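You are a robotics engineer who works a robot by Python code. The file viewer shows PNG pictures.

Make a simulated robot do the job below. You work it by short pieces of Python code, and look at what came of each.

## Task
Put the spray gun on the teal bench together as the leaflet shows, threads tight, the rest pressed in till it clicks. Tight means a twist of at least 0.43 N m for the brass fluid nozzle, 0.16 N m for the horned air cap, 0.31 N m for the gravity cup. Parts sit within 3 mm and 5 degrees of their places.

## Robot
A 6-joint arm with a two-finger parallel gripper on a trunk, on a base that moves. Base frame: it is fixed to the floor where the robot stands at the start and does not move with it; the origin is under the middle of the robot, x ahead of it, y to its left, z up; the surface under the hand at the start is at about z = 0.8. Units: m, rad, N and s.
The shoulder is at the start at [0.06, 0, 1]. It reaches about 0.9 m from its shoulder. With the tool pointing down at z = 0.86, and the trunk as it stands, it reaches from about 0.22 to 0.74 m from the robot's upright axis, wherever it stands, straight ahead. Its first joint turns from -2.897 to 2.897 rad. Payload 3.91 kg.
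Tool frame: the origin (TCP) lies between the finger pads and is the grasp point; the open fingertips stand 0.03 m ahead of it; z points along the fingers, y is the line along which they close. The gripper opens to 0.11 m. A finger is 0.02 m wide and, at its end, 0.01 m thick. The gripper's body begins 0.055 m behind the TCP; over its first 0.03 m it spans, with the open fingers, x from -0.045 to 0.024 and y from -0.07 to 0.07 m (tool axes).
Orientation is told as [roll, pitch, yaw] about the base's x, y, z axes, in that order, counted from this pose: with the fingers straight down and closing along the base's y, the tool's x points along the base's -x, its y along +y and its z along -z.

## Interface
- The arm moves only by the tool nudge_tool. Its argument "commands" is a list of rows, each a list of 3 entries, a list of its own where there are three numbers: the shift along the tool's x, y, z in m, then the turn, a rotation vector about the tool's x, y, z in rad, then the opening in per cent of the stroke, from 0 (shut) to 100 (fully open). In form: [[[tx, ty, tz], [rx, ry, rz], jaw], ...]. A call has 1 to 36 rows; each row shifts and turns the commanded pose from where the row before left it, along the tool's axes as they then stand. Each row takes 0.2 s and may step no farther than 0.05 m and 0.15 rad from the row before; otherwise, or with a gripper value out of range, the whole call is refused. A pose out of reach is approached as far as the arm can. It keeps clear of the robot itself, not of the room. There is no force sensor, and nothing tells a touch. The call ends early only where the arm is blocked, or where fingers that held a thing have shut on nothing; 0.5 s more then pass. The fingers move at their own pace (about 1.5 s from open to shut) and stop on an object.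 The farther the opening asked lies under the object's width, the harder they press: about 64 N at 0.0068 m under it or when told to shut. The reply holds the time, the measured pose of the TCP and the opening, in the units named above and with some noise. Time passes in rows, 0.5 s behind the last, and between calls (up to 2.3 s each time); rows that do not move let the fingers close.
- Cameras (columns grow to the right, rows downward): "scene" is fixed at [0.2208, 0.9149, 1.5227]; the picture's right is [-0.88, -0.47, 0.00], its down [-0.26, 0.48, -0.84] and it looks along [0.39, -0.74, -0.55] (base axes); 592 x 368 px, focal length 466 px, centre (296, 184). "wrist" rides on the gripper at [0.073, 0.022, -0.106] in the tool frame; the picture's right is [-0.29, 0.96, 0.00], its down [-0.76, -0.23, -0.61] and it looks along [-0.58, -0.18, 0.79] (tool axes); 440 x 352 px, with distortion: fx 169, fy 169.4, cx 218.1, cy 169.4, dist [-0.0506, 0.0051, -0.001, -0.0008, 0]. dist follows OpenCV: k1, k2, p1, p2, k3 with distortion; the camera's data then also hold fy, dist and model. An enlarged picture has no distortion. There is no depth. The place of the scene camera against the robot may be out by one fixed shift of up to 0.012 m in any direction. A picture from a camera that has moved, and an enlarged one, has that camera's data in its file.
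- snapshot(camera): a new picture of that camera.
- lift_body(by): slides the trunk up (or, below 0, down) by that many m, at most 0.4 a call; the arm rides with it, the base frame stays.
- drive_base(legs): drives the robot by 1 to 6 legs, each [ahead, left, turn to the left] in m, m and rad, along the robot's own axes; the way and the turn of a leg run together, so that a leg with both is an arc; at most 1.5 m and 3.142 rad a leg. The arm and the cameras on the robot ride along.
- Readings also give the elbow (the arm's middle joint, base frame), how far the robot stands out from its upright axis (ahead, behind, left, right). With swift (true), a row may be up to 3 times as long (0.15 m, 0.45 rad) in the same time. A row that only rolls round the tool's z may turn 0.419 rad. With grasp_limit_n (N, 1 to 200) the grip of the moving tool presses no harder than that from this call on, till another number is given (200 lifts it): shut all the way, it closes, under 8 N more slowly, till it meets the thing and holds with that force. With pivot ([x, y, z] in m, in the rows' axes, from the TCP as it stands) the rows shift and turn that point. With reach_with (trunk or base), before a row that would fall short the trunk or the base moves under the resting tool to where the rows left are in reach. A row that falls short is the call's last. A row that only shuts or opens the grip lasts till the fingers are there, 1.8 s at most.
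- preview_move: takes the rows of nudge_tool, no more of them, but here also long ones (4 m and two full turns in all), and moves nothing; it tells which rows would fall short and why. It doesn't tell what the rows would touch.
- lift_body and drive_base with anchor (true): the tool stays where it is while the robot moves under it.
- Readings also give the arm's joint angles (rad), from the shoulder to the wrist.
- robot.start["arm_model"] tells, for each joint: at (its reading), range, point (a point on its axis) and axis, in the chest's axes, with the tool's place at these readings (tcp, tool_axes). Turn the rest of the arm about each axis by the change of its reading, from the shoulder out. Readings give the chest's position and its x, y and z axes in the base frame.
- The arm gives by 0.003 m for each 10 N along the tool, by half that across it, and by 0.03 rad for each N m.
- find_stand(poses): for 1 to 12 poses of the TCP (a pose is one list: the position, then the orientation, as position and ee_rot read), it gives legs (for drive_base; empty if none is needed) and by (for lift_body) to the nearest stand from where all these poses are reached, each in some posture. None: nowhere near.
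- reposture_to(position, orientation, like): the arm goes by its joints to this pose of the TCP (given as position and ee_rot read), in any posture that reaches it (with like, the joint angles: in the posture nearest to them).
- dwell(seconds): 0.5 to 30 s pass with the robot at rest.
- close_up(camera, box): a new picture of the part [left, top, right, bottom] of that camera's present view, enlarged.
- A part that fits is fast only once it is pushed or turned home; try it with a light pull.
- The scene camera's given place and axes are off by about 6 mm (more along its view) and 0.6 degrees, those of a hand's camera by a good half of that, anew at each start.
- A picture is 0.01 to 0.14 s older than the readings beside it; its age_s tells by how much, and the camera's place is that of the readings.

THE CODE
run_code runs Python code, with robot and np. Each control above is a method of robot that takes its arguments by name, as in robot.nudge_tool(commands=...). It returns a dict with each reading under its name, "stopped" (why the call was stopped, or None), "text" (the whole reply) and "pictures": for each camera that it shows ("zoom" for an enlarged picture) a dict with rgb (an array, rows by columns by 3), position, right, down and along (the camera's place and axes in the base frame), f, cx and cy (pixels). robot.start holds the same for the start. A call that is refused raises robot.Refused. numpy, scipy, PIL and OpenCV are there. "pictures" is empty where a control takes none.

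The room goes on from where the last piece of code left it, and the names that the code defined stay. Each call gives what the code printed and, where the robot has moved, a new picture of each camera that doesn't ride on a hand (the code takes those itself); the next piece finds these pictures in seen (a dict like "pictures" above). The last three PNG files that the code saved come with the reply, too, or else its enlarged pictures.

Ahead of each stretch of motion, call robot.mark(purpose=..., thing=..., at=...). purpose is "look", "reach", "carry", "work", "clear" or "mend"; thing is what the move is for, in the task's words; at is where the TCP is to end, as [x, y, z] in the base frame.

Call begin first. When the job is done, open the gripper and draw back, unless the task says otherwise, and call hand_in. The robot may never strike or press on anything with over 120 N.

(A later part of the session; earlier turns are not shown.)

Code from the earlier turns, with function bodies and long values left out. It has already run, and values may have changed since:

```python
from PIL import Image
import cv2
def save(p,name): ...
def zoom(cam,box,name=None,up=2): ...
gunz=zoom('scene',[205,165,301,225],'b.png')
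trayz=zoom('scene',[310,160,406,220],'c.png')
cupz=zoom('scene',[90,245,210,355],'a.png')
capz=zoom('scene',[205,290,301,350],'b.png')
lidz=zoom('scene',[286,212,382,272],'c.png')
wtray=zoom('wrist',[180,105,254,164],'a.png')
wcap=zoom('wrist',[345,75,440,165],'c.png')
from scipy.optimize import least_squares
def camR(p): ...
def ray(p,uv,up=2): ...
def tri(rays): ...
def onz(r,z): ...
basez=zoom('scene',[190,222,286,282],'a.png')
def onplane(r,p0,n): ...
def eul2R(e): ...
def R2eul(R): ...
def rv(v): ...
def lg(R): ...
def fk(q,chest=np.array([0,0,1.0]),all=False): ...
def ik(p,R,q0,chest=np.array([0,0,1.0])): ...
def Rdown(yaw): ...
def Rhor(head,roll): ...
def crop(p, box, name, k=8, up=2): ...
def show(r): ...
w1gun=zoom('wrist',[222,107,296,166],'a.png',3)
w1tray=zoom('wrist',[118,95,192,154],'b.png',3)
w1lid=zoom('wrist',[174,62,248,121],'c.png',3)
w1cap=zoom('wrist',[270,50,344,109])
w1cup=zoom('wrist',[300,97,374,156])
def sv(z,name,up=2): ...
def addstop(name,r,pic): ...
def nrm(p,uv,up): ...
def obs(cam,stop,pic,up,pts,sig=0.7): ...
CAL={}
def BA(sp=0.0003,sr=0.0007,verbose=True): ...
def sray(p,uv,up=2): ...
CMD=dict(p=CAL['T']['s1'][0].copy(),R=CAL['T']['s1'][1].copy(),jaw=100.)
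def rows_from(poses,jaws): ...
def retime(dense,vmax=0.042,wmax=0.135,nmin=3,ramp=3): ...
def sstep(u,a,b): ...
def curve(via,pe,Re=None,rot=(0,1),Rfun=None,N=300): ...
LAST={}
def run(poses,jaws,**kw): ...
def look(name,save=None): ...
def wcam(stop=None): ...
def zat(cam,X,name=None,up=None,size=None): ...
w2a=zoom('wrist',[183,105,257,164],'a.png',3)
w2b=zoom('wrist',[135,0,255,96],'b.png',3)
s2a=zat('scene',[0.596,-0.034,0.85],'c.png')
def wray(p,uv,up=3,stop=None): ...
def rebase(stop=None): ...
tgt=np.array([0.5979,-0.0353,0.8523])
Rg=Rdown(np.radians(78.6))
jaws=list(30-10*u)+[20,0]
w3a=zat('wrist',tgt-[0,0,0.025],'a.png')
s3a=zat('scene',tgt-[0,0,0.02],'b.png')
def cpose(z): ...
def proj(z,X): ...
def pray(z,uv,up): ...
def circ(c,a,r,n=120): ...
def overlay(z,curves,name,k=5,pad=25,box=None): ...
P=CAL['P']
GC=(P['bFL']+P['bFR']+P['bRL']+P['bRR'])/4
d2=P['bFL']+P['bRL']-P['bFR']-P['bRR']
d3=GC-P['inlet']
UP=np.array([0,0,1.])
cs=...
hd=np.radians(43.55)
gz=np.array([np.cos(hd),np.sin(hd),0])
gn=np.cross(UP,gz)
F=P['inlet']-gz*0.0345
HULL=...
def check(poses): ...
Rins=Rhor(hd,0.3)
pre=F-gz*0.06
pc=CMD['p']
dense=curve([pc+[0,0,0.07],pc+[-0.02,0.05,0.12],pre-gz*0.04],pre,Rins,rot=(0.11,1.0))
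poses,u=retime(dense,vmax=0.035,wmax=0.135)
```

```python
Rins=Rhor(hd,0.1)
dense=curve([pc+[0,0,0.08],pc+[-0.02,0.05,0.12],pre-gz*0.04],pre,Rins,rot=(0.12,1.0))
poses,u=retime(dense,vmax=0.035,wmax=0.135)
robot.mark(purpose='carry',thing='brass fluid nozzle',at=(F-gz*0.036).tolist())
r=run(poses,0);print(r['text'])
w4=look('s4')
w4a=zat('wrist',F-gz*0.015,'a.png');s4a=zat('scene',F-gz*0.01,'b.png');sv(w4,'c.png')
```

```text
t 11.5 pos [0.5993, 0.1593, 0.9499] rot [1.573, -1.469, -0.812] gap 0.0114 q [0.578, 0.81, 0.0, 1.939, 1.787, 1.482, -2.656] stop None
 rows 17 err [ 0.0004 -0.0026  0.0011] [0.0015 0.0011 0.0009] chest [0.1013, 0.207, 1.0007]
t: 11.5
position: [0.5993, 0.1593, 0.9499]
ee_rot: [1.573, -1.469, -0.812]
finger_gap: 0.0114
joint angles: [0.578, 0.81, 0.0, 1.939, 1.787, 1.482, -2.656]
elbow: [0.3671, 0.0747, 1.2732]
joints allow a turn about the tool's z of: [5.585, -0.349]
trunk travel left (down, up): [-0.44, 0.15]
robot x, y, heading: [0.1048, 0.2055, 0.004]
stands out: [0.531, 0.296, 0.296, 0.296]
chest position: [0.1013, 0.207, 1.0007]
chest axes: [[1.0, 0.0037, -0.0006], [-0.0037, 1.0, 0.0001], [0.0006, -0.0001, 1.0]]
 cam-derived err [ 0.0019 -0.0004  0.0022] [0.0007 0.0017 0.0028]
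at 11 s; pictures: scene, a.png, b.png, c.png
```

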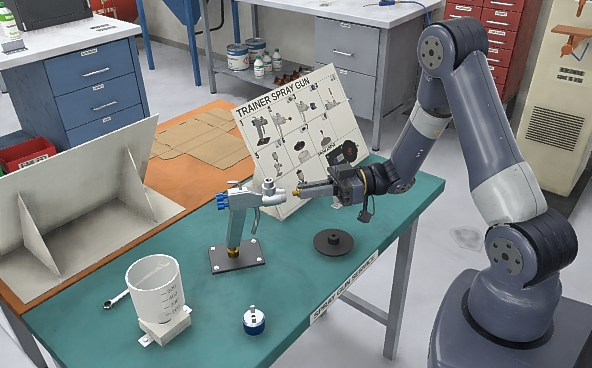

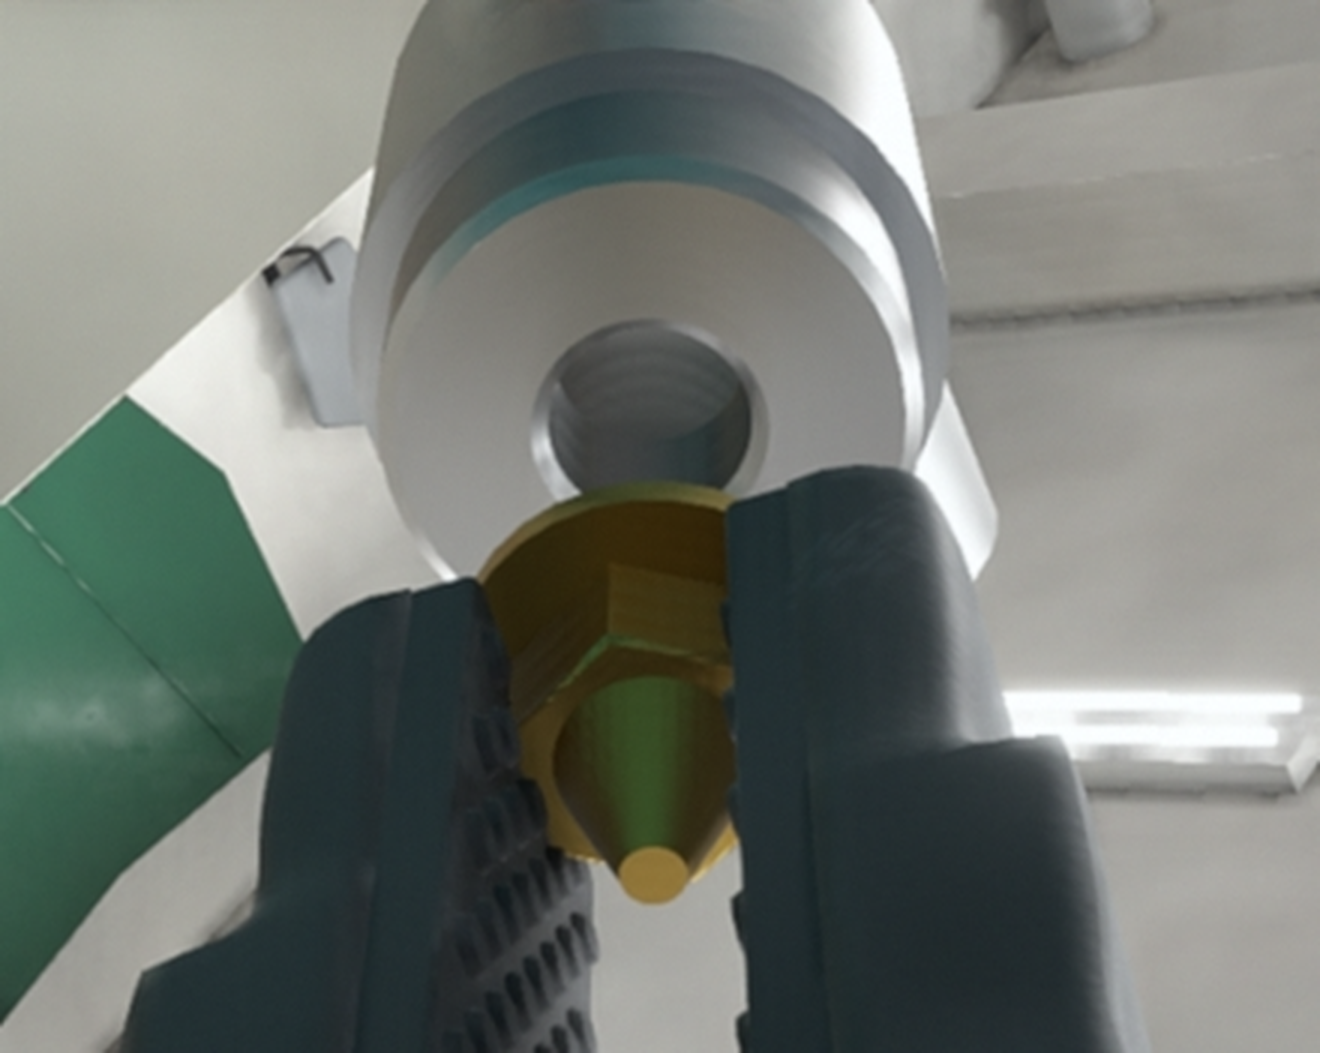

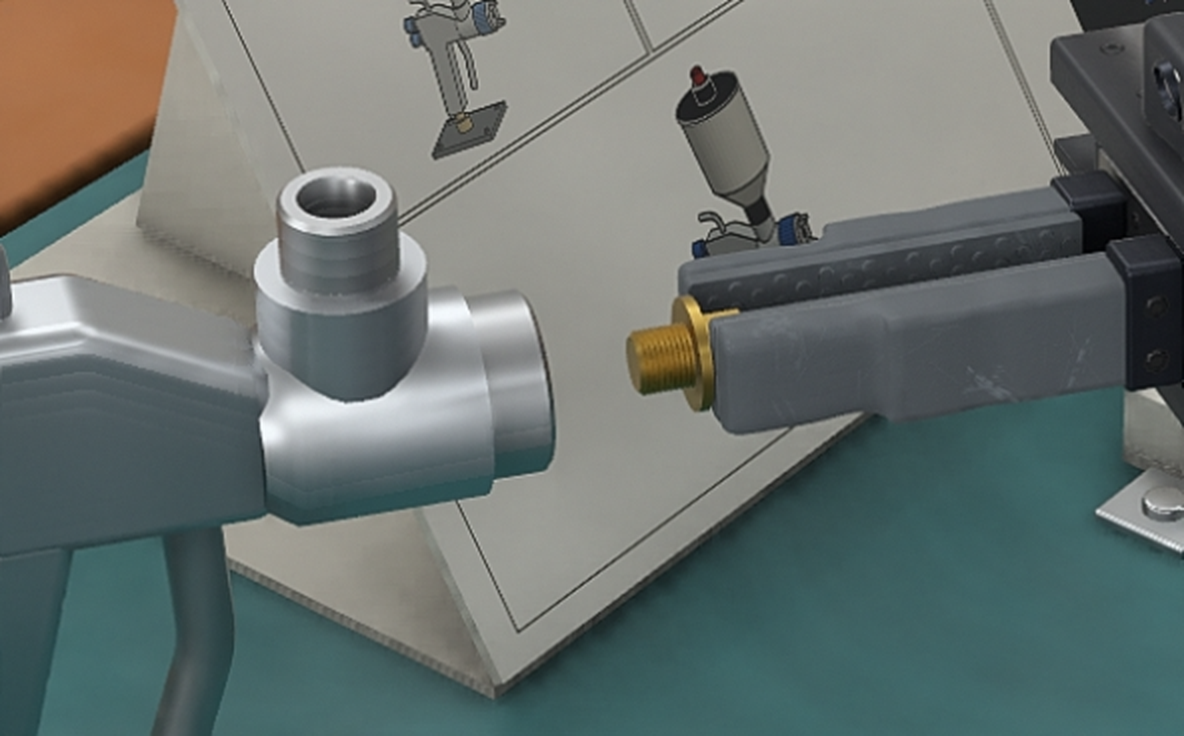

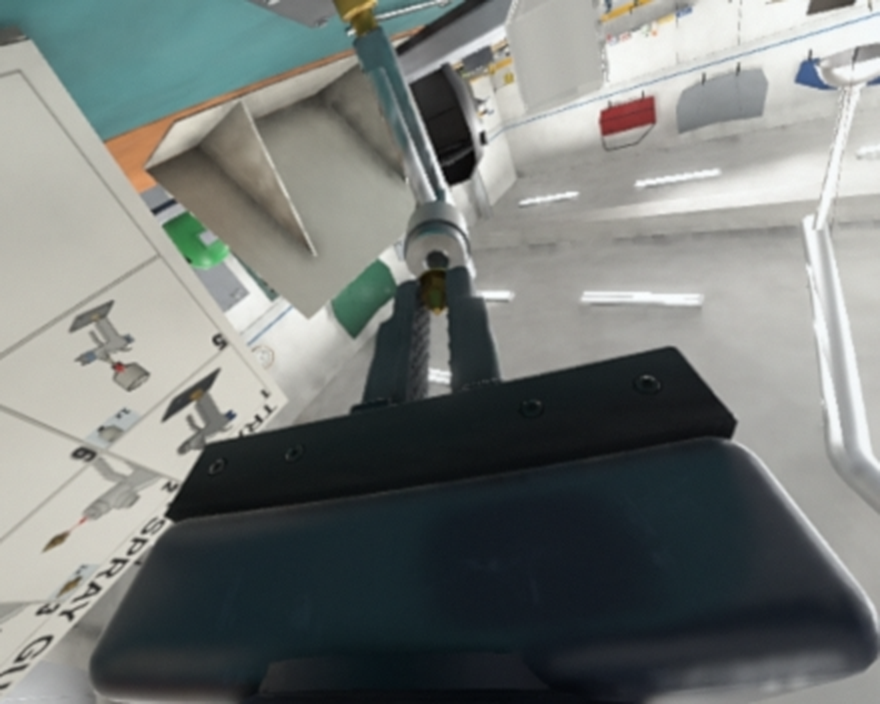

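```python
obs('w','s4',w4a,3,{'front':(650,426)});obs('w','s1',w1gun,3,{'front':(297,489)});obs('s',None,s4a,2,{'front':(536.3,380.1)})
obs('s','s4',s4a,2,{('F',-1,1):(710,320),('F',-1,-1):(689,283)},1.5)
BA(0.0008,0.0012)
P=CAL['P'];F=P['front'].copy();p4,R4=CAL['T']['s4']
T=lambda X:R4.T@(X-p4)
print('front in tool',T(F),'gz in tool',R4.T@gz)
# nozzle: flange underside centre c (tool), axis along tool z
def f(x):
    c=p4+R4@x[:3];a=R4@np.array([x[4],x[5],1])
    return np.r_[proj(s4a,c)[0]-np.array([690,354])/2,proj(s4a,c+a*x[3])[0]-np.array([636,363])/2,proj(w4a,c-a*0.020)[0]-np.array([654,875])/3,proj(w4a,c-a*0.002+R4[:,0]*0.0075)[0]-np.array([611,565])/3,x[4:6]/0.02]
s=least_squares(f,[0,0,0.033,0.01,0,0],x_scale=0.001);print(s.x,s.fun)
c=p4+R4@s.x[:3];a=R4[:,2];NZ=s.x.copy()
cs=[circ(F,gz,0.0069,40),circ(F,gz,0.0155,80),circ(F+gz*0.001,gz,0.0163,80),circ(F+gz*0.012,gz,0.019,80),circ(c,a,0.0105,60),circ(c-a*0.002,a,0.0105,60),circ(c+a*s.x[3],a,0.0058,30)]
overlay(w4a,cs,'a.png');overlay(s4a,cs,'b.png')
print('true-cmd',p4-CMD['p'],lg(R4@CMD['R'].T))
```

```text
cost 83.80961666955542 n 147
scene [ 0.0001  0.0106  0.0046  0.0115 -0.0103  0.0031] [0.0017 0.0017 0.0016 0.0013 0.0016 0.0017]
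nom [-0.0002  0.0002  0.0003 -0.0003  0.0004  0.0007]
mount [ 0.0023  0.0005  0.0003  0.0041 -0.0058  0.0053] [0.0004 0.0003 0.0006 0.0012 0.0013 0.0017]
fg [-0.0003  0.0008 -0.    ]
bFL [0.6732 0.2758 0.8101] [0.0006 0.0005 0.0006]
bFR [0.7184 0.2279 0.8101] [0.0007 0.0007 0.0006]
bRL [0.7427 0.3419 0.8101] [0.0008 0.0006 0.0006]
bRR [0.7882 0.294  0.8101] [0.0009 0.0007 0.0006]
cap_hole [0.5858 0.4351 0.8287] [0.0008 0.0007 0.0007]
cupb1 [0.7311 0.4656 0.8049] [0.001  0.0007 0.0006]
cupblkA [0.7    0.4849 0.8243] [0.001  0.0008 0.0007]
cupblkB [0.7137 0.553  0.8244] [0.0011 0.0008 0.0007]
fil_top [ 0.5865 -0.0892  0.8525] [0.0004 0.0004 0.0006]
front [0.6433 0.2026 0.9488] [0.0004 0.0004 0.0004]
inlet [0.668  0.2263 0.9941] [0.0006 0.0005 0.0006]
lid_hole [0.5484 0.1463 0.8292] [0.0004 0.0004 0.0007]
noz_tip [ 0.5976 -0.0354  0.8396] [0.0003 0.0003 0.0005]
plug_top [ 0.5747 -0.1425  0.8335] [0.0006 0.0006 0.0008]
tabA [0.6182 0.0081 0.8022] [0.0004 0.0004 0.0006]
tabB [0.5956 0.0126 0.8022] [0.0004 0.0004 0.0006]
trayA [ 0.6221 -0.015   0.8196] [0.0004 0.0003 0.0006]
trayB [ 0.5828 -0.0067  0.8196] [0.0004 0.0004 0.0006]
trayC [ 0.5509 -0.1631  0.8196] [0.0005 0.0005 0.0006]
trayD [ 0.59   -0.1717  0.8196] [0.0005 0.0005 0.0006]
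tray_bolt1 [0.6052 0.001  0.8049] [0.0004 0.0004 0.0006]
s0 read [-0.0007 -0.0003 -0.0001] [-0.0016  0.0009 -0.0006] cam [ 0.0005 -0.0001  0.0002] [ 0.0006  0.0008 -0.0002]
s1 read [ 0.0006 -0.0001 -0.0001] [-0.0008 -0.0009 -0.0005] cam [ 0.0002 -0.001   0.0001] [-0.0005 -0.0013  0.    ]
s2 read [-0.0003  0.0008 -0.    ] [0.0014 0.0002 0.0008] cam [-0.     -0.0009 -0.0001] [-0.0003  0.0002 -0.    ]
s3 read [ 0.0005 -0.0003  0.0003] [-0.0011 -0.0002 -0.0013] cam [ 0.0001 -0.0007  0.0003] [-0.     -0.0002 -0.    ]
s4 read [0.0001 0.0012 0.    ] [-0.0004  0.0004  0.0014] cam [-0.0013 -0.0008 -0.0009] [ 0.0001 -0.0001 -0.0003]
front in tool [0.0011 0.     0.0609] gz in tool [-0.0006 -0.0022  1.    ]
[ 0.0008  0.0001  0.0322  0.0102 -0.0093 -0.0001] [ 0.357  -0.5428 -0.0975 -0.603   0.0168  0.4248  0.0407 -0.9267 -0.4673 -0.0036]
a.png box [91, 0, 342, 311] k 3
b.png box [197, 118, 383, 273] k 5
true-cmd [ 0.0005 -0.0015  0.0011] [0.001  0.0015 0.0023]
at 11 s; pictures: a.png, b.png
```

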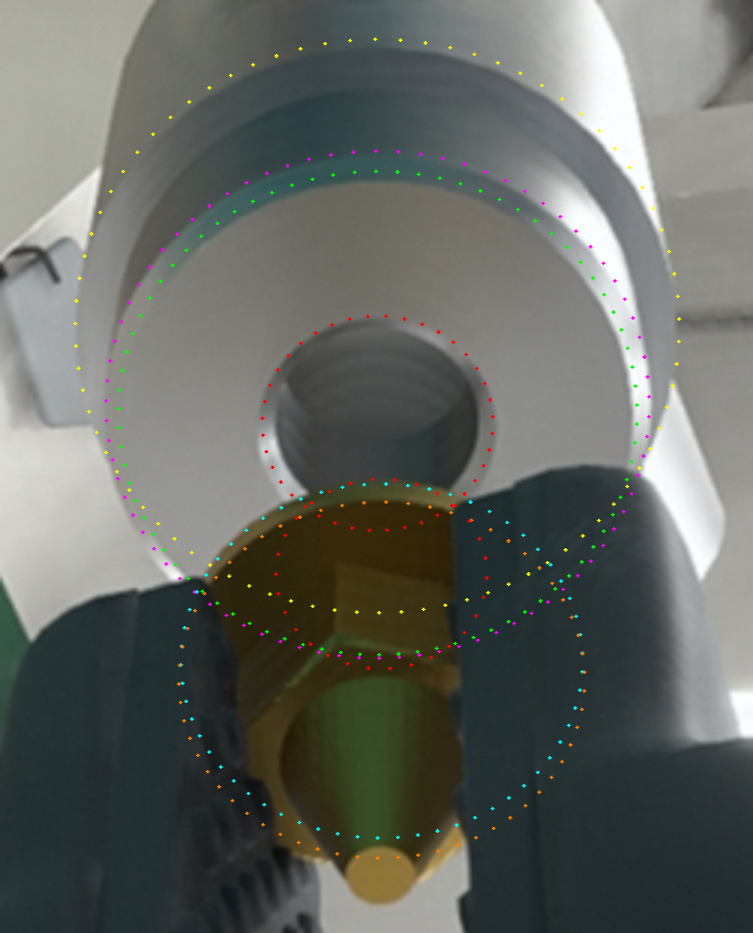

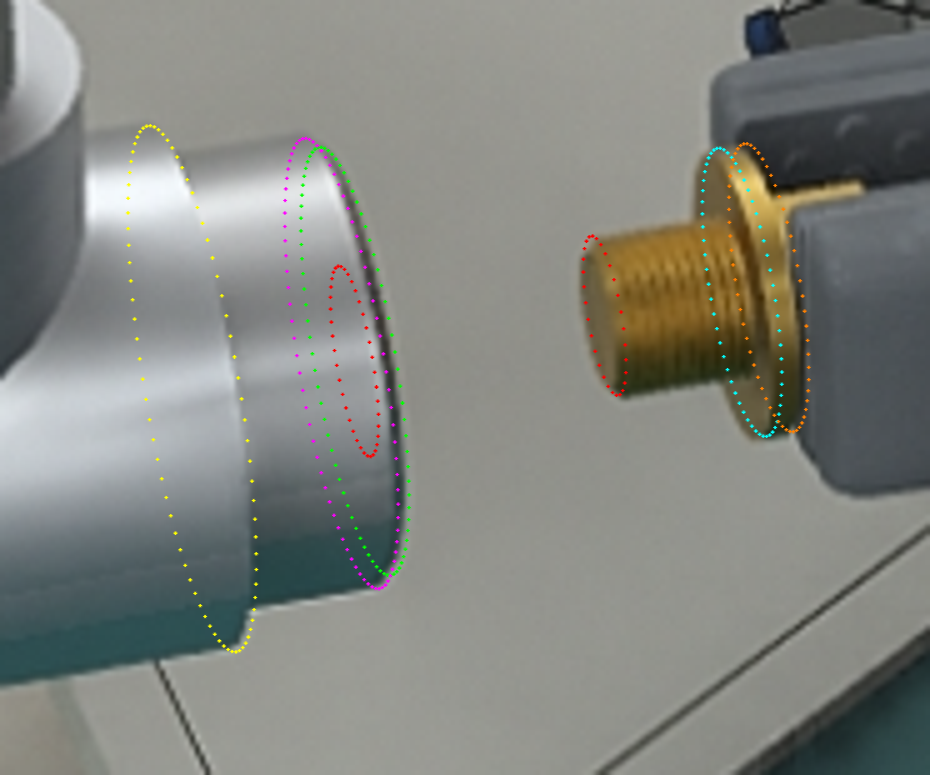

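```python
rebase()
hold=np.array([0.0007,0.0001,0.0324])
def seat(roll,gap):
    R=Rhor(hd,roll);return F-gz*gap-R@hold,R
roll=0.1
poses=[seat(roll,g) for g in (0.024,0.018,0.012,0.008,0.005,0.003,0.0015)]
robot.mark(purpose='carry',thing='brass fluid nozzle',at=poses[-1][0].tolist())
r=run(poses,0)
look('s5');w5a=zat('wrist',F,'a.png');s5a=zat('scene',F-gz*0.01)
def ruler(z,name,gaps=(0,0.002,0.004,0.006),rad=0.0105):
    cs=[circ(F-gz*g,gz,rad,24) for g in gaps];c=proj(z,F)[0]
    overlay(z,cs,name,box=[int(c[0]-45),int(c[1]-55),int(c[0]+65),int(c[1]+55)])
ruler(s5a,'b.png')
p,R=CAL['T']['s5'];print('gap by pose',(F-p-R@hold)@gz,(F-np.array(r['position'])-R@hold)@gz)
```

```text
t 13.1 pos [0.6183, 0.1798, 0.9503] rot [1.609, -1.471, -0.845] gap 0.0114 q [0.508, 0.82, 0.0, 1.913, 1.852, 1.456, -2.649] stop None
 rows 7 err [-0.0006  0.0006  0.0008] [ 0.0024 -0.0029  0.0037] chest [0.1016, 0.205, 1.0001]
 cam-derived err [-0.0008 -0.0006  0.0005] [ 0.0034 -0.0019  0.0021]
b.png box [222, 135, 332, 245] k 10
gap by pose 0.0025139673750697177 0.001489896412581793
at 13 s; pictures: scene, a.png, b.png
```

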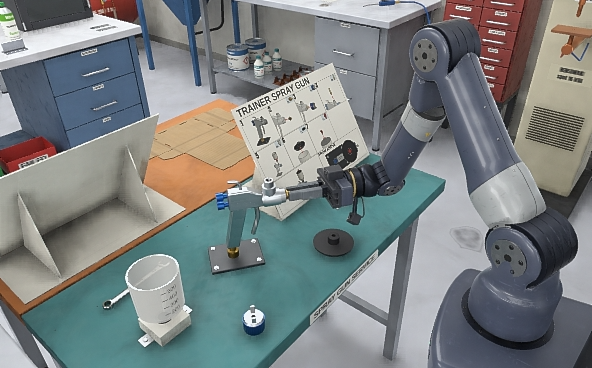

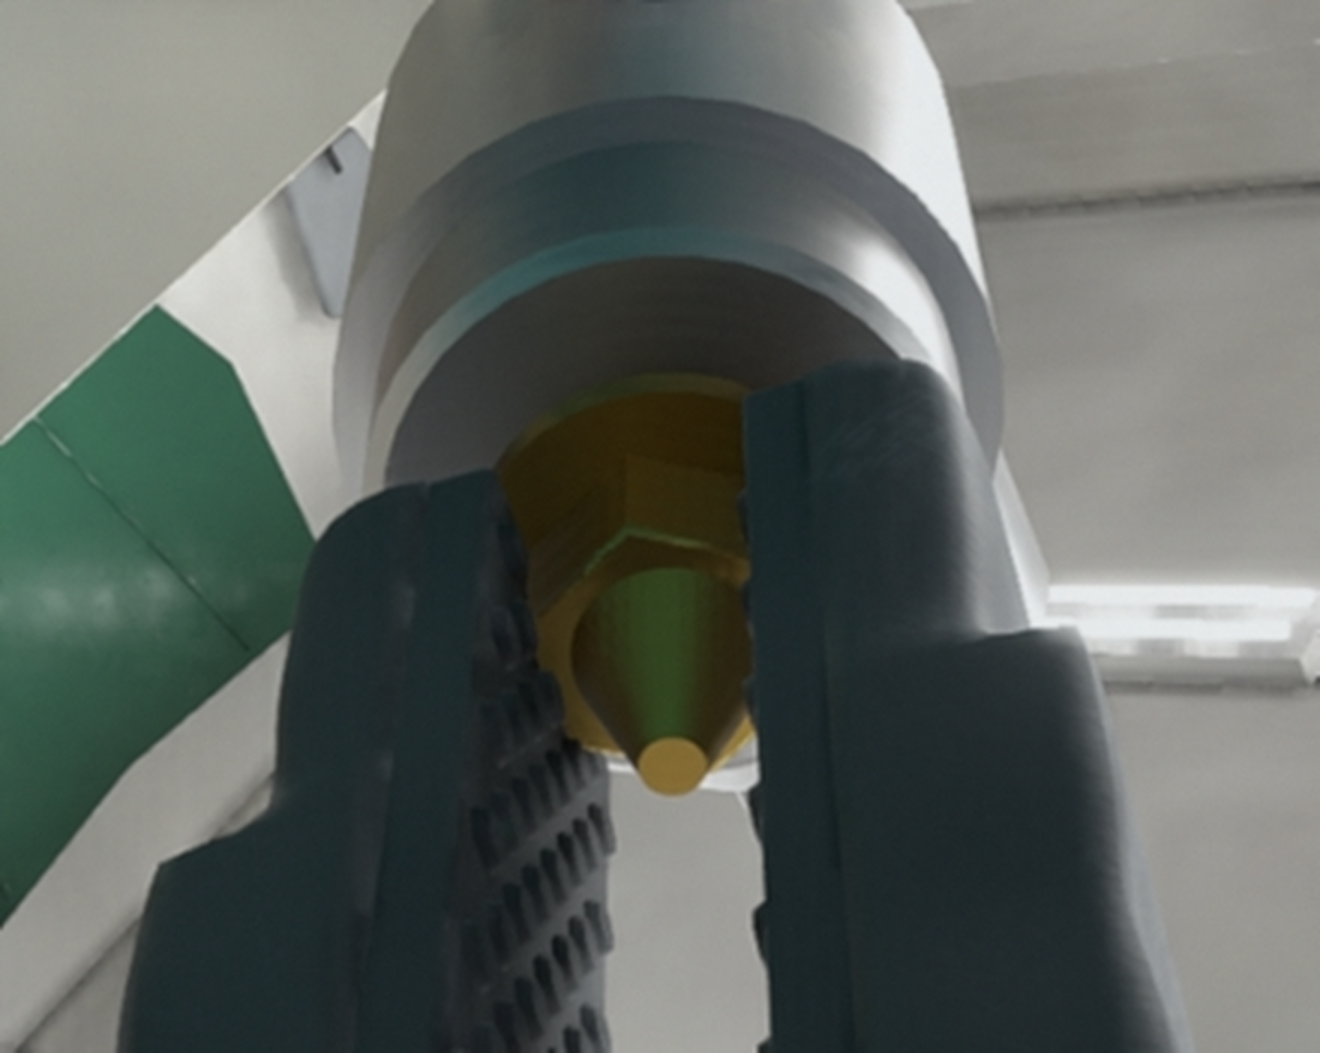

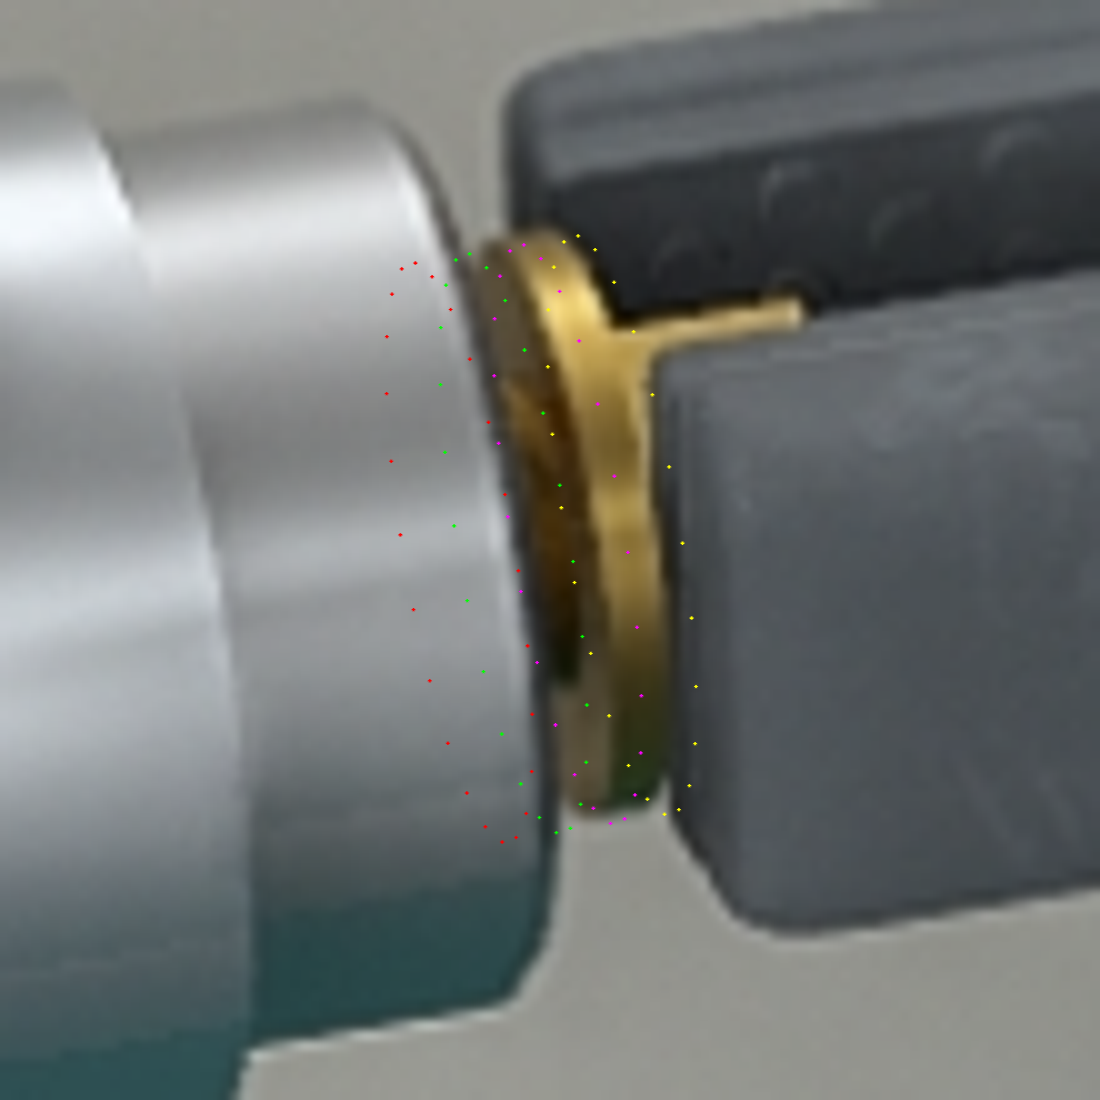

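```python
def screw(steps,jaw=0,**kw):
    # steps: (shift in base axes, roll) about the held part's axis
    p,R=CMD['p'].copy(),CMD['R'].copy();c=p+R@hold;rows=[]
    for d,a in steps:
        d=np.zeros(3)+d;rows.append([[float(round(v,6)) for v in R.T@d],[0.,0.,float(a)],jaw]);c=c+d;R=R@rv([0,0,a])
    r=robot.nudge_tool(commands=rows,pivot=[float(v) for v in hold],**kw);show(r)
    CMD.update(p=c-R@hold,R=R,jaw=jaw);LAST['r']=r
    print(' err(tool axes)',R.T@(np.array(r['position'])-CMD['p']),lg(R.T@eul2R(r['ee_rot'])),'chest',r['chest position'])
    return r
robot.mark(purpose='work',thing='brass fluid nozzle',at=(F-gz*0.0324).tolist())
steps=[(gz*0.0006-UP*0.0002,0.08),(gz*0.0006-UP*0.0002,0.145)]+[(0,0.3)]*9+[(0,0.2166)]
r=screw(steps);roll+=sum(a for d,a in steps)
look('s6');w6a=zat('wrist',F,'a.png');s6a=zat('scene',F-gz*0.01);ruler(s6a,'b.png')
```

```text
t 15.9 pos [0.6184, 0.1787, 0.9487] rot [-1.664, 1.473, 2.234] gap 0.0114 q [0.504, 0.826, 0.0, 1.916, 1.864, 1.459, 0.48] stop None
 err(tool axes) [ 0.001   0.0002 -0.0019] [-0.0032  0.0094 -0.0027] chest [0.1015, 0.2047, 1.0001]
 cam-derived err [-0.0008 -0.0004  0.0015] [ 0.0048 -0.0078 -0.0053]
b.png box [222, 135, 332, 245] k 10
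at 16 s; pictures: scene, a.png, b.png
```

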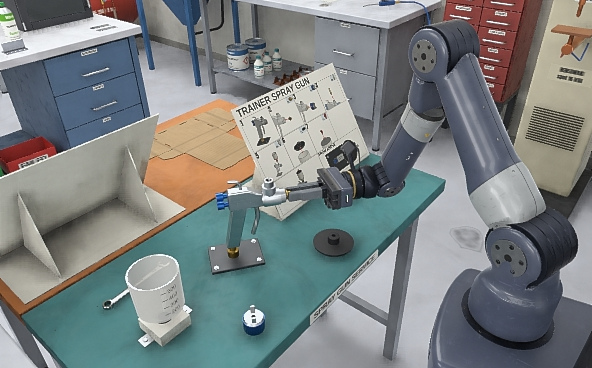

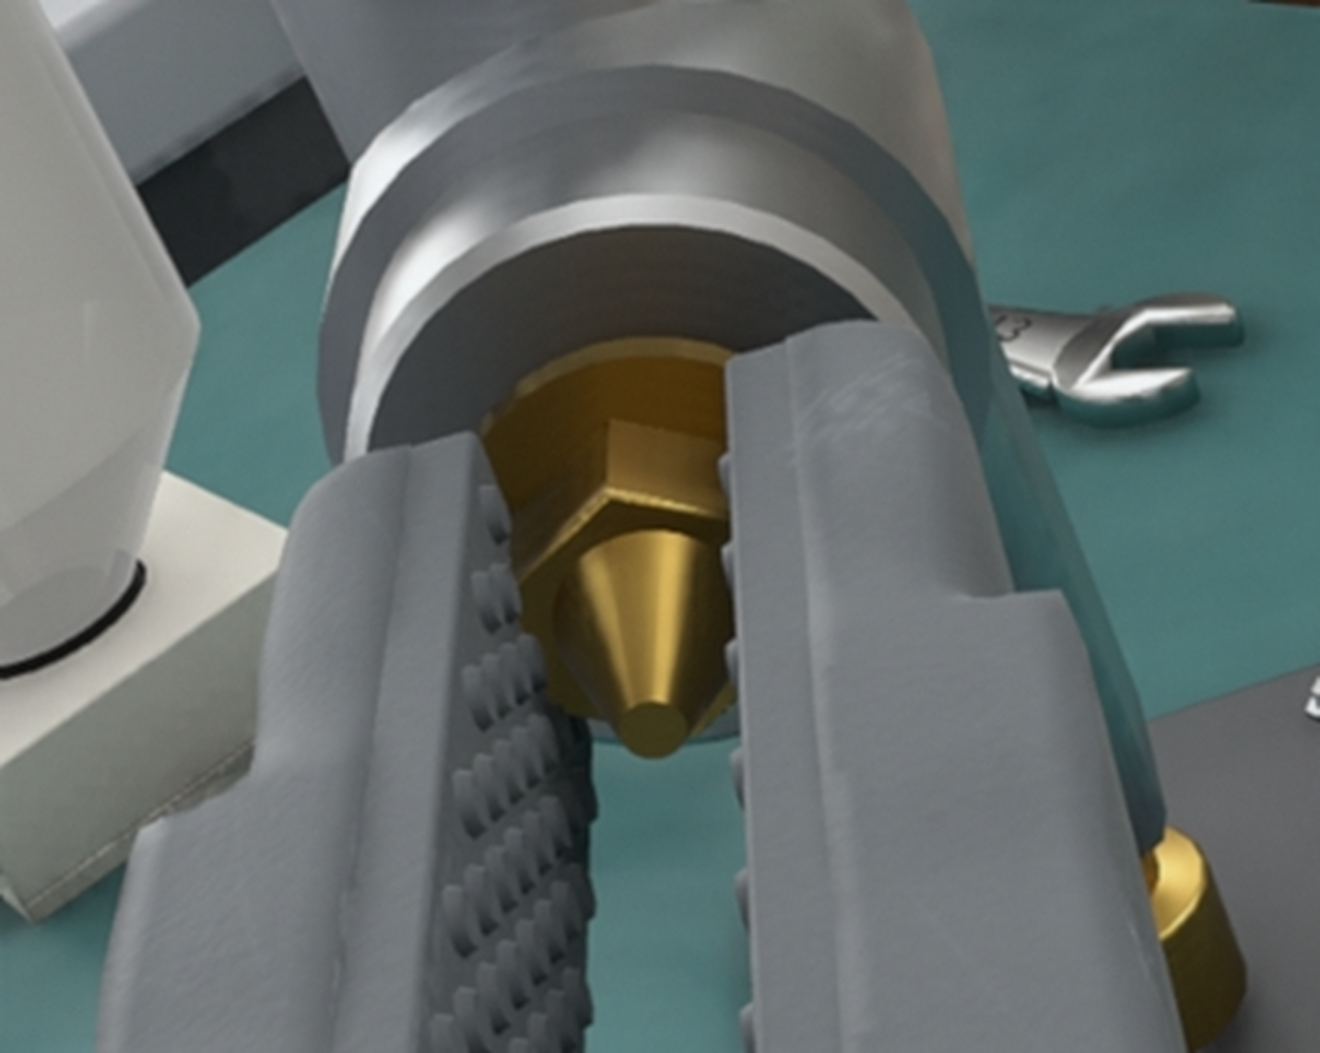

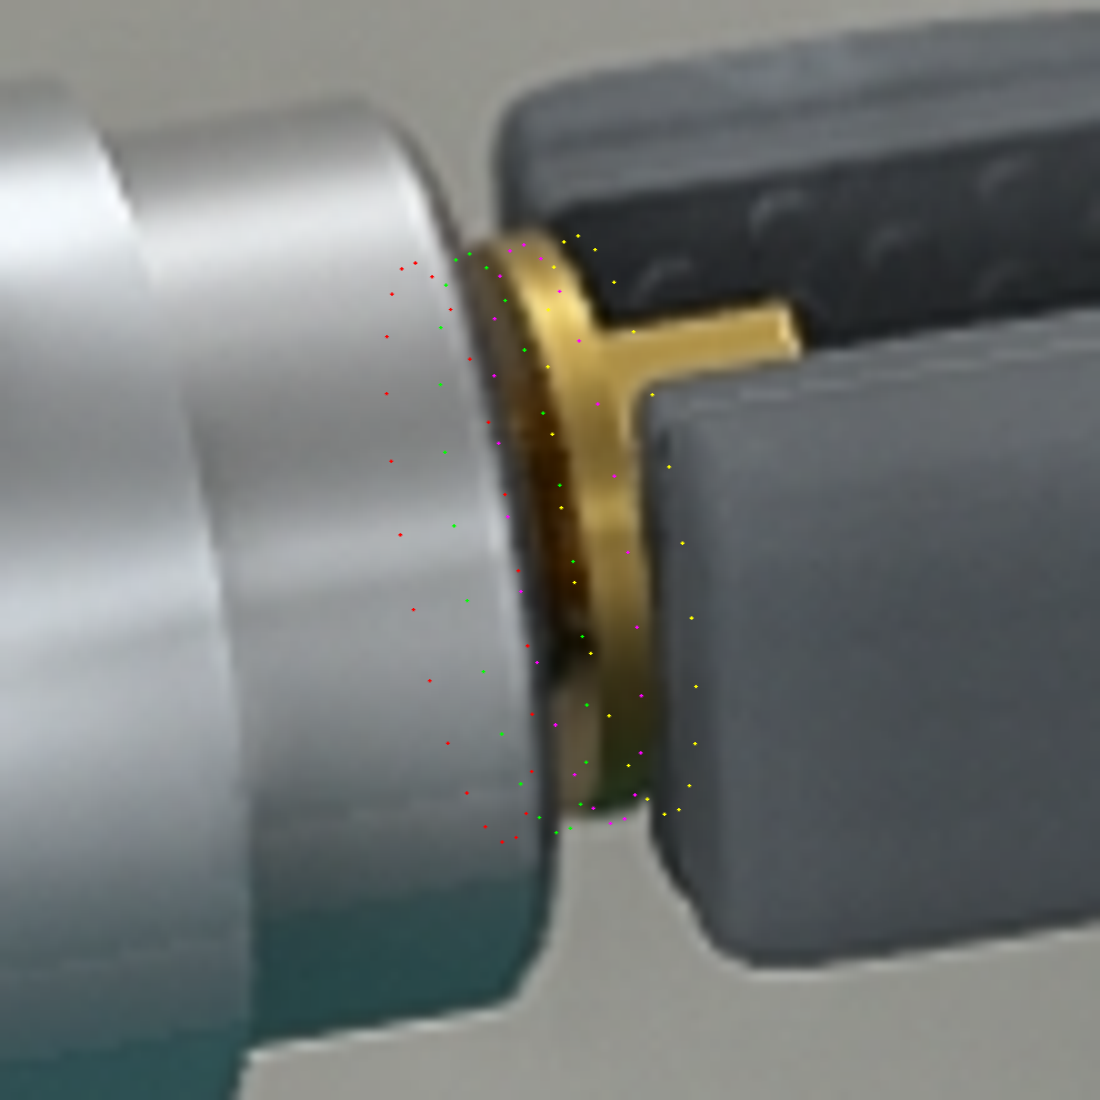

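```python
steps=[(0,0.15)]+[(0,0.335)]*6+[(0,0.15)]
r=screw(steps);roll+=sum(a for d,a in steps);print([l for l in r['text'].split('\n') if 'allow' in l])
look('s7');w7a=zat('wrist',F,'a.png');s7a=zat('scene',F-gz*0.01);ruler(s7a,'b.png')
```

```text
t 17.9 pos [0.6171, 0.1797, 0.9507] rot [-1.583, -0.837, 2.332] gap 0.0114 q [0.503, 0.82, 0.0, 1.92, 1.866, 1.456, 2.793] stop None
 err(tool axes) [-0.002  -0.0004 -0.0021] [ 0.0114 -0.0008 -0.0022] chest [0.1015, 0.2047, 1.0001]
["joints allow a turn about the tool's z of: [0.175, -5.76]"]
 cam-derived err [-0.0008 -0.0004  0.0017] [ 0.0046 -0.0056 -0.0064]
b.png box [222, 135, 332, 245] k 10
at 18 s; pictures: scene, a.png, b.png
```

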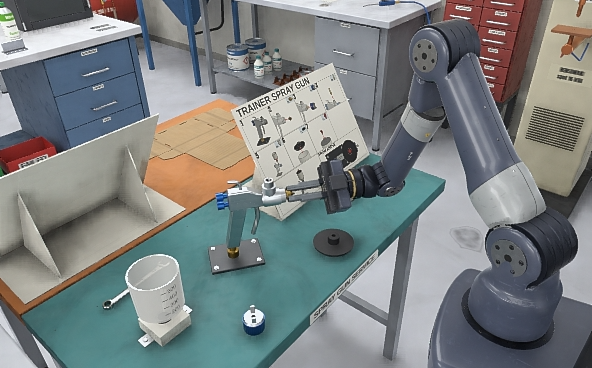

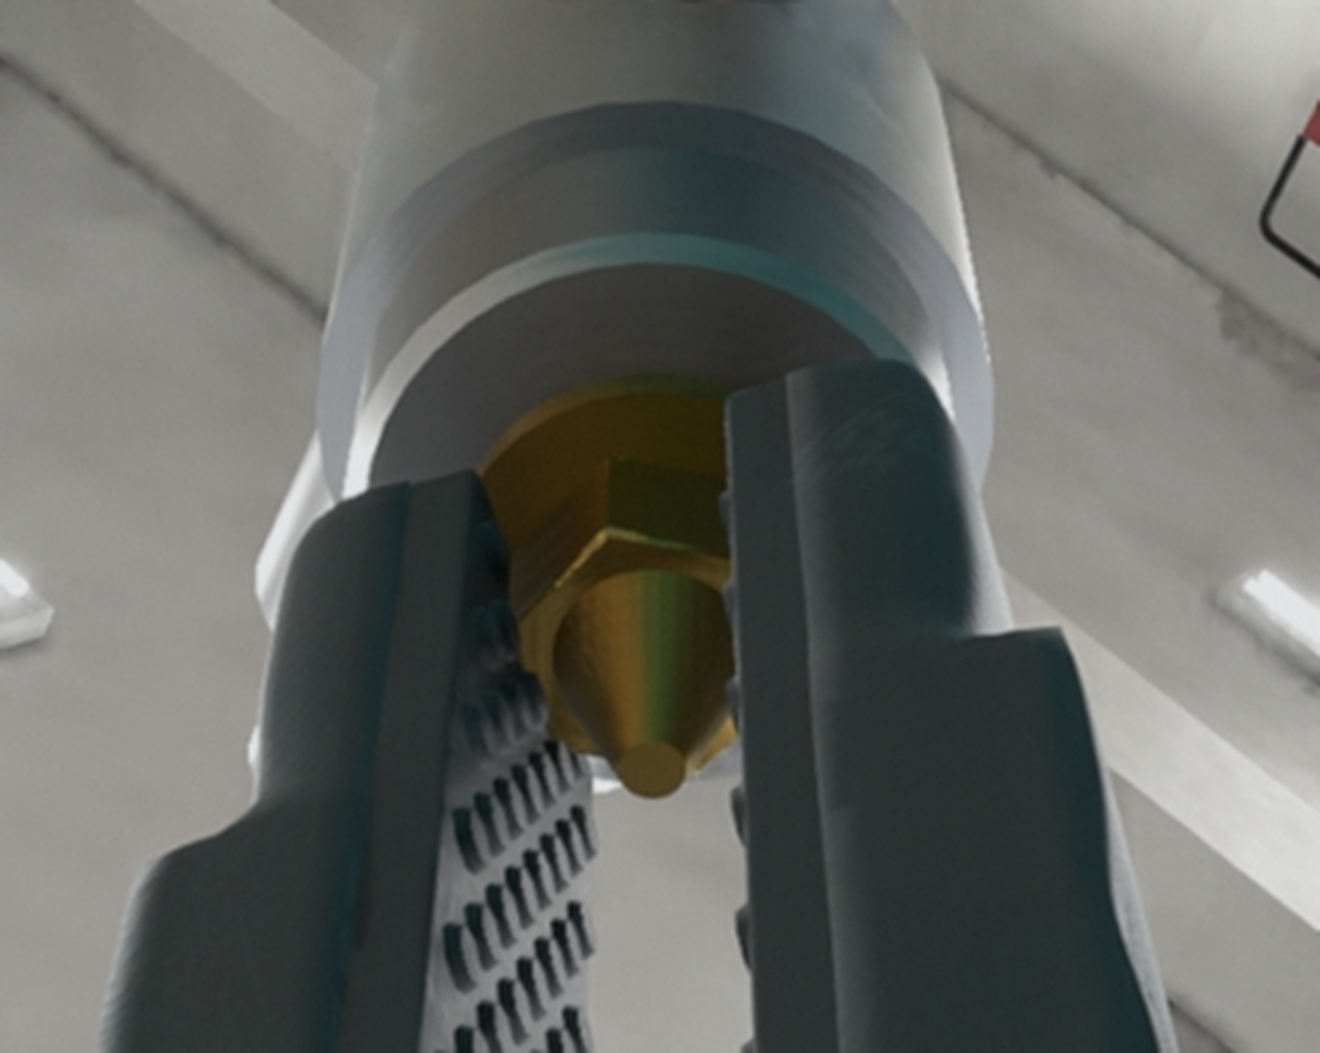

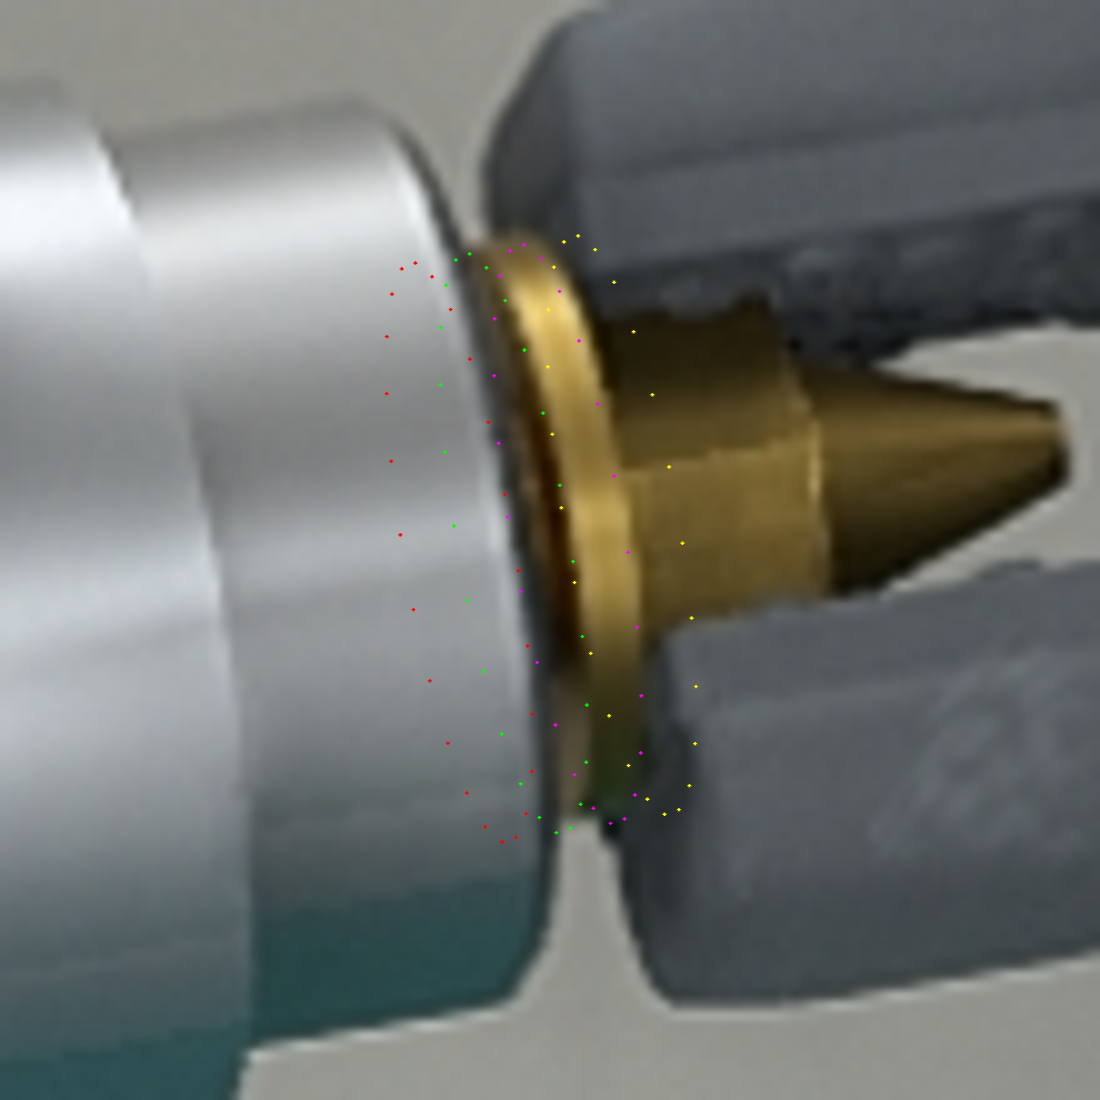

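```python
F=F+UP*0.0005
def recentre(gap,newhold,axis=None,origin=None):
    # shift (base) that brings the point newhold onto the thread's axis at that gap
    return (F if origin is None else origin)-(gz if axis is None else axis)*gap-(CMD['p']+CMD['R']@newhold)
hold=np.array([0.,0.,0.0324])
d1=-gz*0.0015+UP*0.0009
d2=recentre(0.0032,hold)-d1;print(d1,d2)
def multi(steps,**kw):
    p,R=CMD['p'].copy(),CMD['R'].copy();c=p+R@hold;rows=[]
    for d,a,j in steps:
        d=np.zeros(3)+d;rows.append([[float(round(v,6)) for v in R.T@d],[0.,0.,float(a)],float(j)]);c=c+d;R=R@rv([0,0,a])
    if np.abs(hold[:2]).max()>0: kw['pivot']=[float(v) for v in hold]
    r=robot.nudge_tool(commands=rows,**kw);show(r)
    CMD.update(p=c-R@hold,R=R,jaw=steps[-1][2]);LAST['r']=r
    print(' err base',np.array(r['position'])-CMD['p'],'tool',R.T@(np.array(r['position'])-CMD['p']),lg(R.T@eul2R(r['ee_rot'])))
    return r
steps=[(d1,0,0),(0,0,20),(d2,-0.14,20)]+[(0,-(5.236-0.28)/12,20)]*12+[(gz*0.0008,-0.14,20),(0,0,0)]
robot.mark(purpose='work',thing='brass fluid nozzle',at=(F-gz*0.0345).tolist())
r=multi(steps);roll+=sum(s[1] for s in steps)
look('s8');w8a=zat('wrist',F,'a.png');s8a=zat('scene',F-gz*0.01);ruler(s8a,'b.png')
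```

```text
[-0.0011 -0.001   0.0009] [-0.0007 -0.0012 -0.0006]
t 22.1 pos [0.6185, 0.1795, 0.9492] rot [1.583, -1.254, -0.818] gap 0.0129 q [0.506, 0.82, 0.0, 1.916, 1.855, 1.456, -2.438] stop None
 err base [ 0.0004  0.0008 -0.0001] tool [0.0002 0.0003 0.0008] [-0.0053 -0.0023  0.0012]
 cam-derived err [-0.0008 -0.0001 -0.0008] [0.0035 0.0006 0.0014]
b.png box [222, 134, 332, 244] k 10
at 22 s; pictures: scene, a.png, b.png
```

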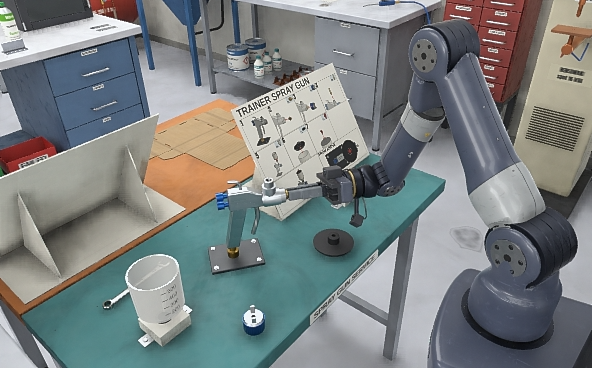

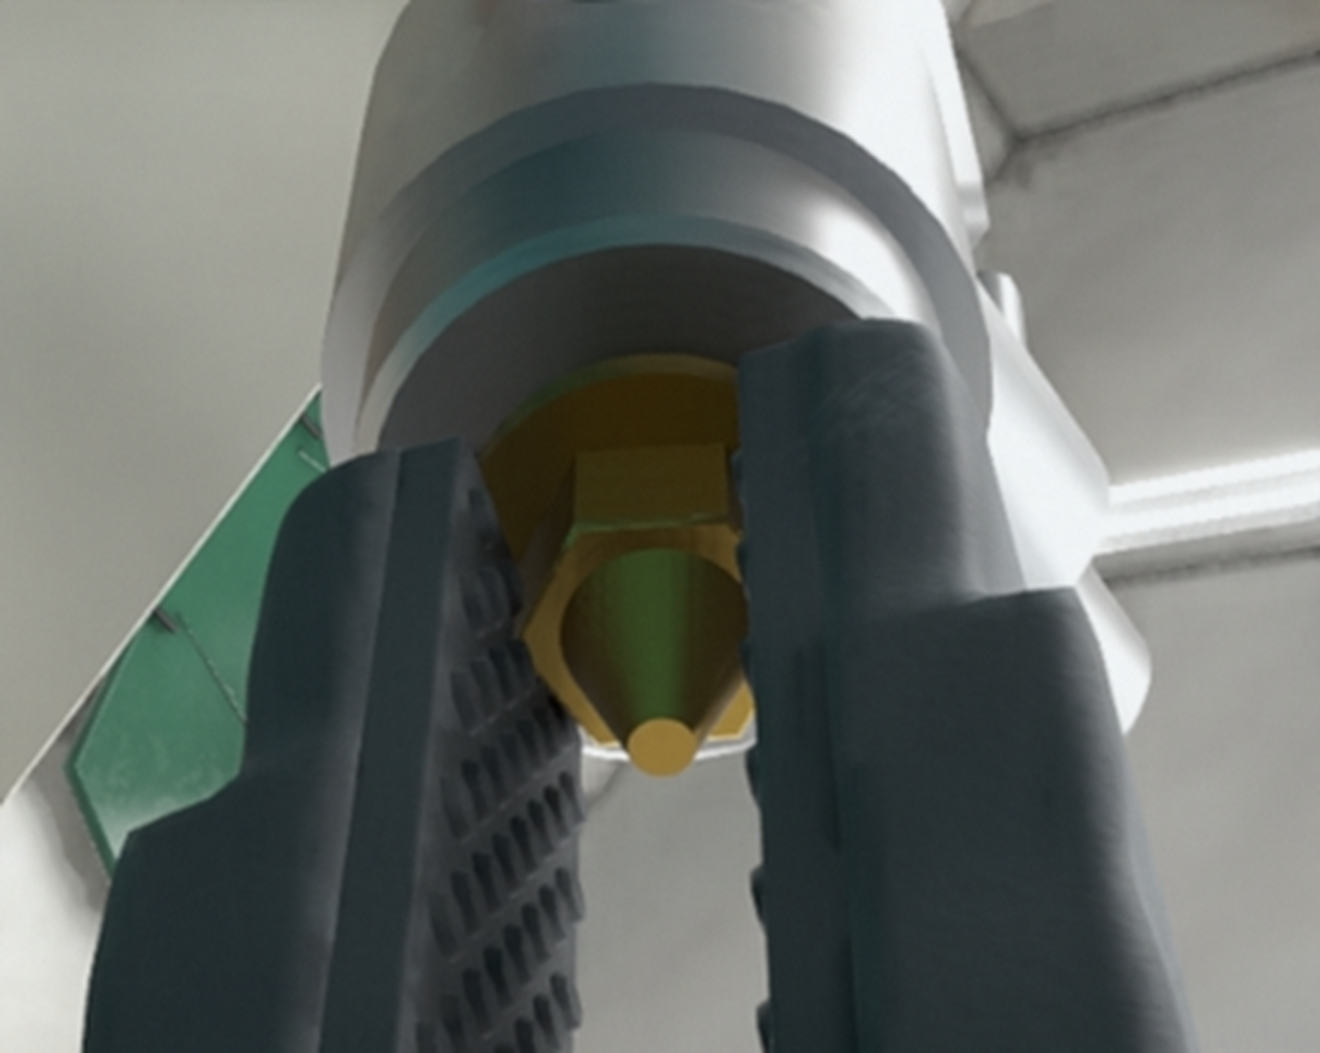

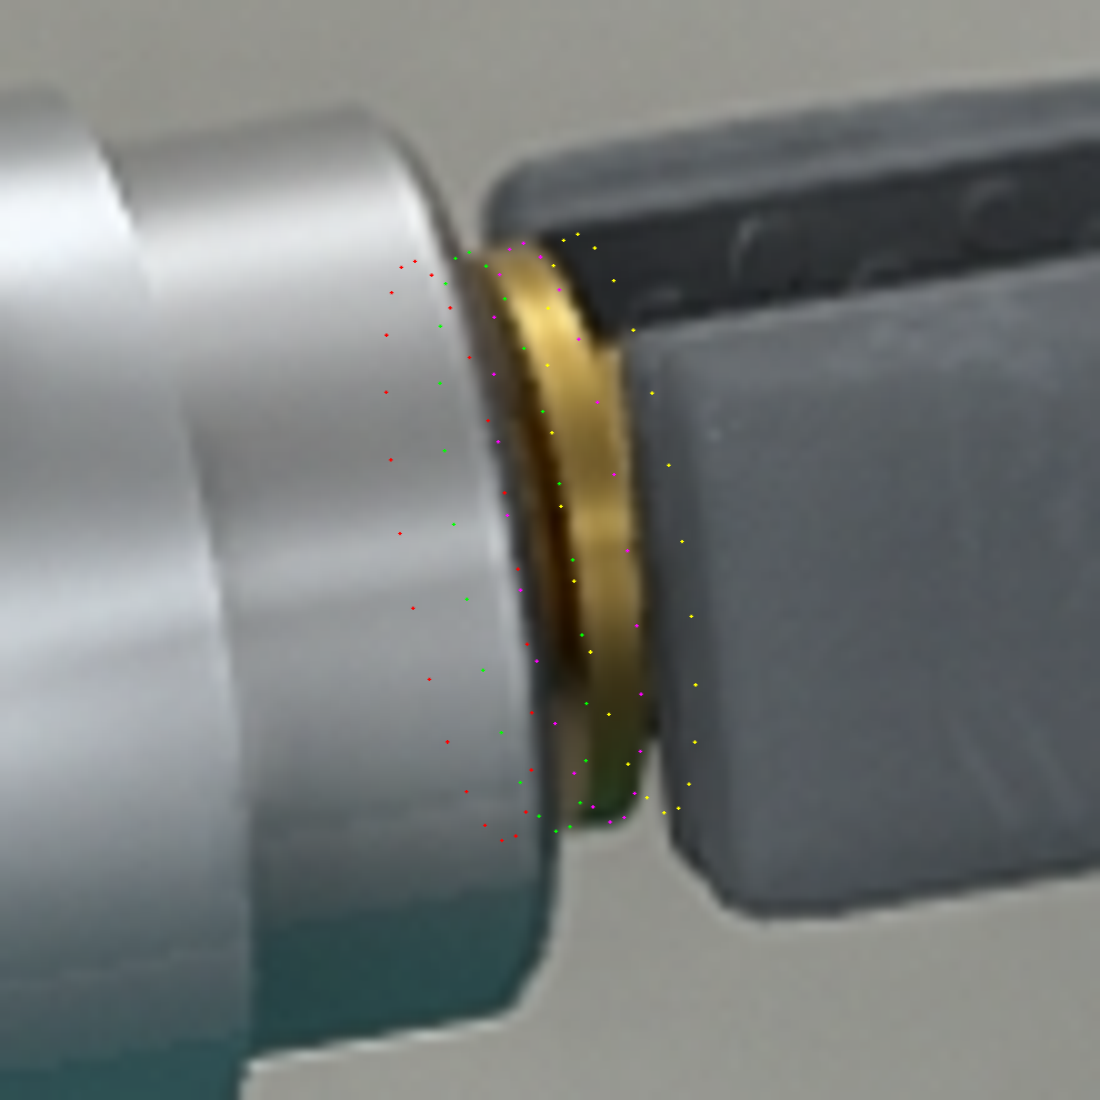

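```python
steps=[(gz*0.0006,0.14,0)]+[(0,(5.33-0.28)/14,0)]*14+[(gz*0.0005,0.14,0)]
robot.mark(purpose='work',thing='brass fluid nozzle',at=(F-gz*0.0337).tolist())
r=multi(steps);roll+=sum(s[1] for s in steps)
look('s9');w9a=zat('wrist',F,'a.png');s9a=zat('scene',F-gz*0.01);ruler(s9a,'b.png')
```

```text
t 25.9 pos [0.6181, 0.1804, 0.9499] rot [-1.573, -0.937, 2.332] gap 0.0126 q [0.504, 0.819, 0.0, 1.916, 1.862, 1.452, 2.897] stop None
 err base [-0.0008  0.001   0.0006] tool [-0.0012  0.0007  0.0001] [ 0.0013 -0.0007  0.0038]
 cam-derived err [ 0.0004  0.0009 -0.0006] [ 0.0057  0.0034 -0.0027]
b.png box [222, 134, 332, 244] k 10
at 26 s; pictures: scene, a.png, b.png
```

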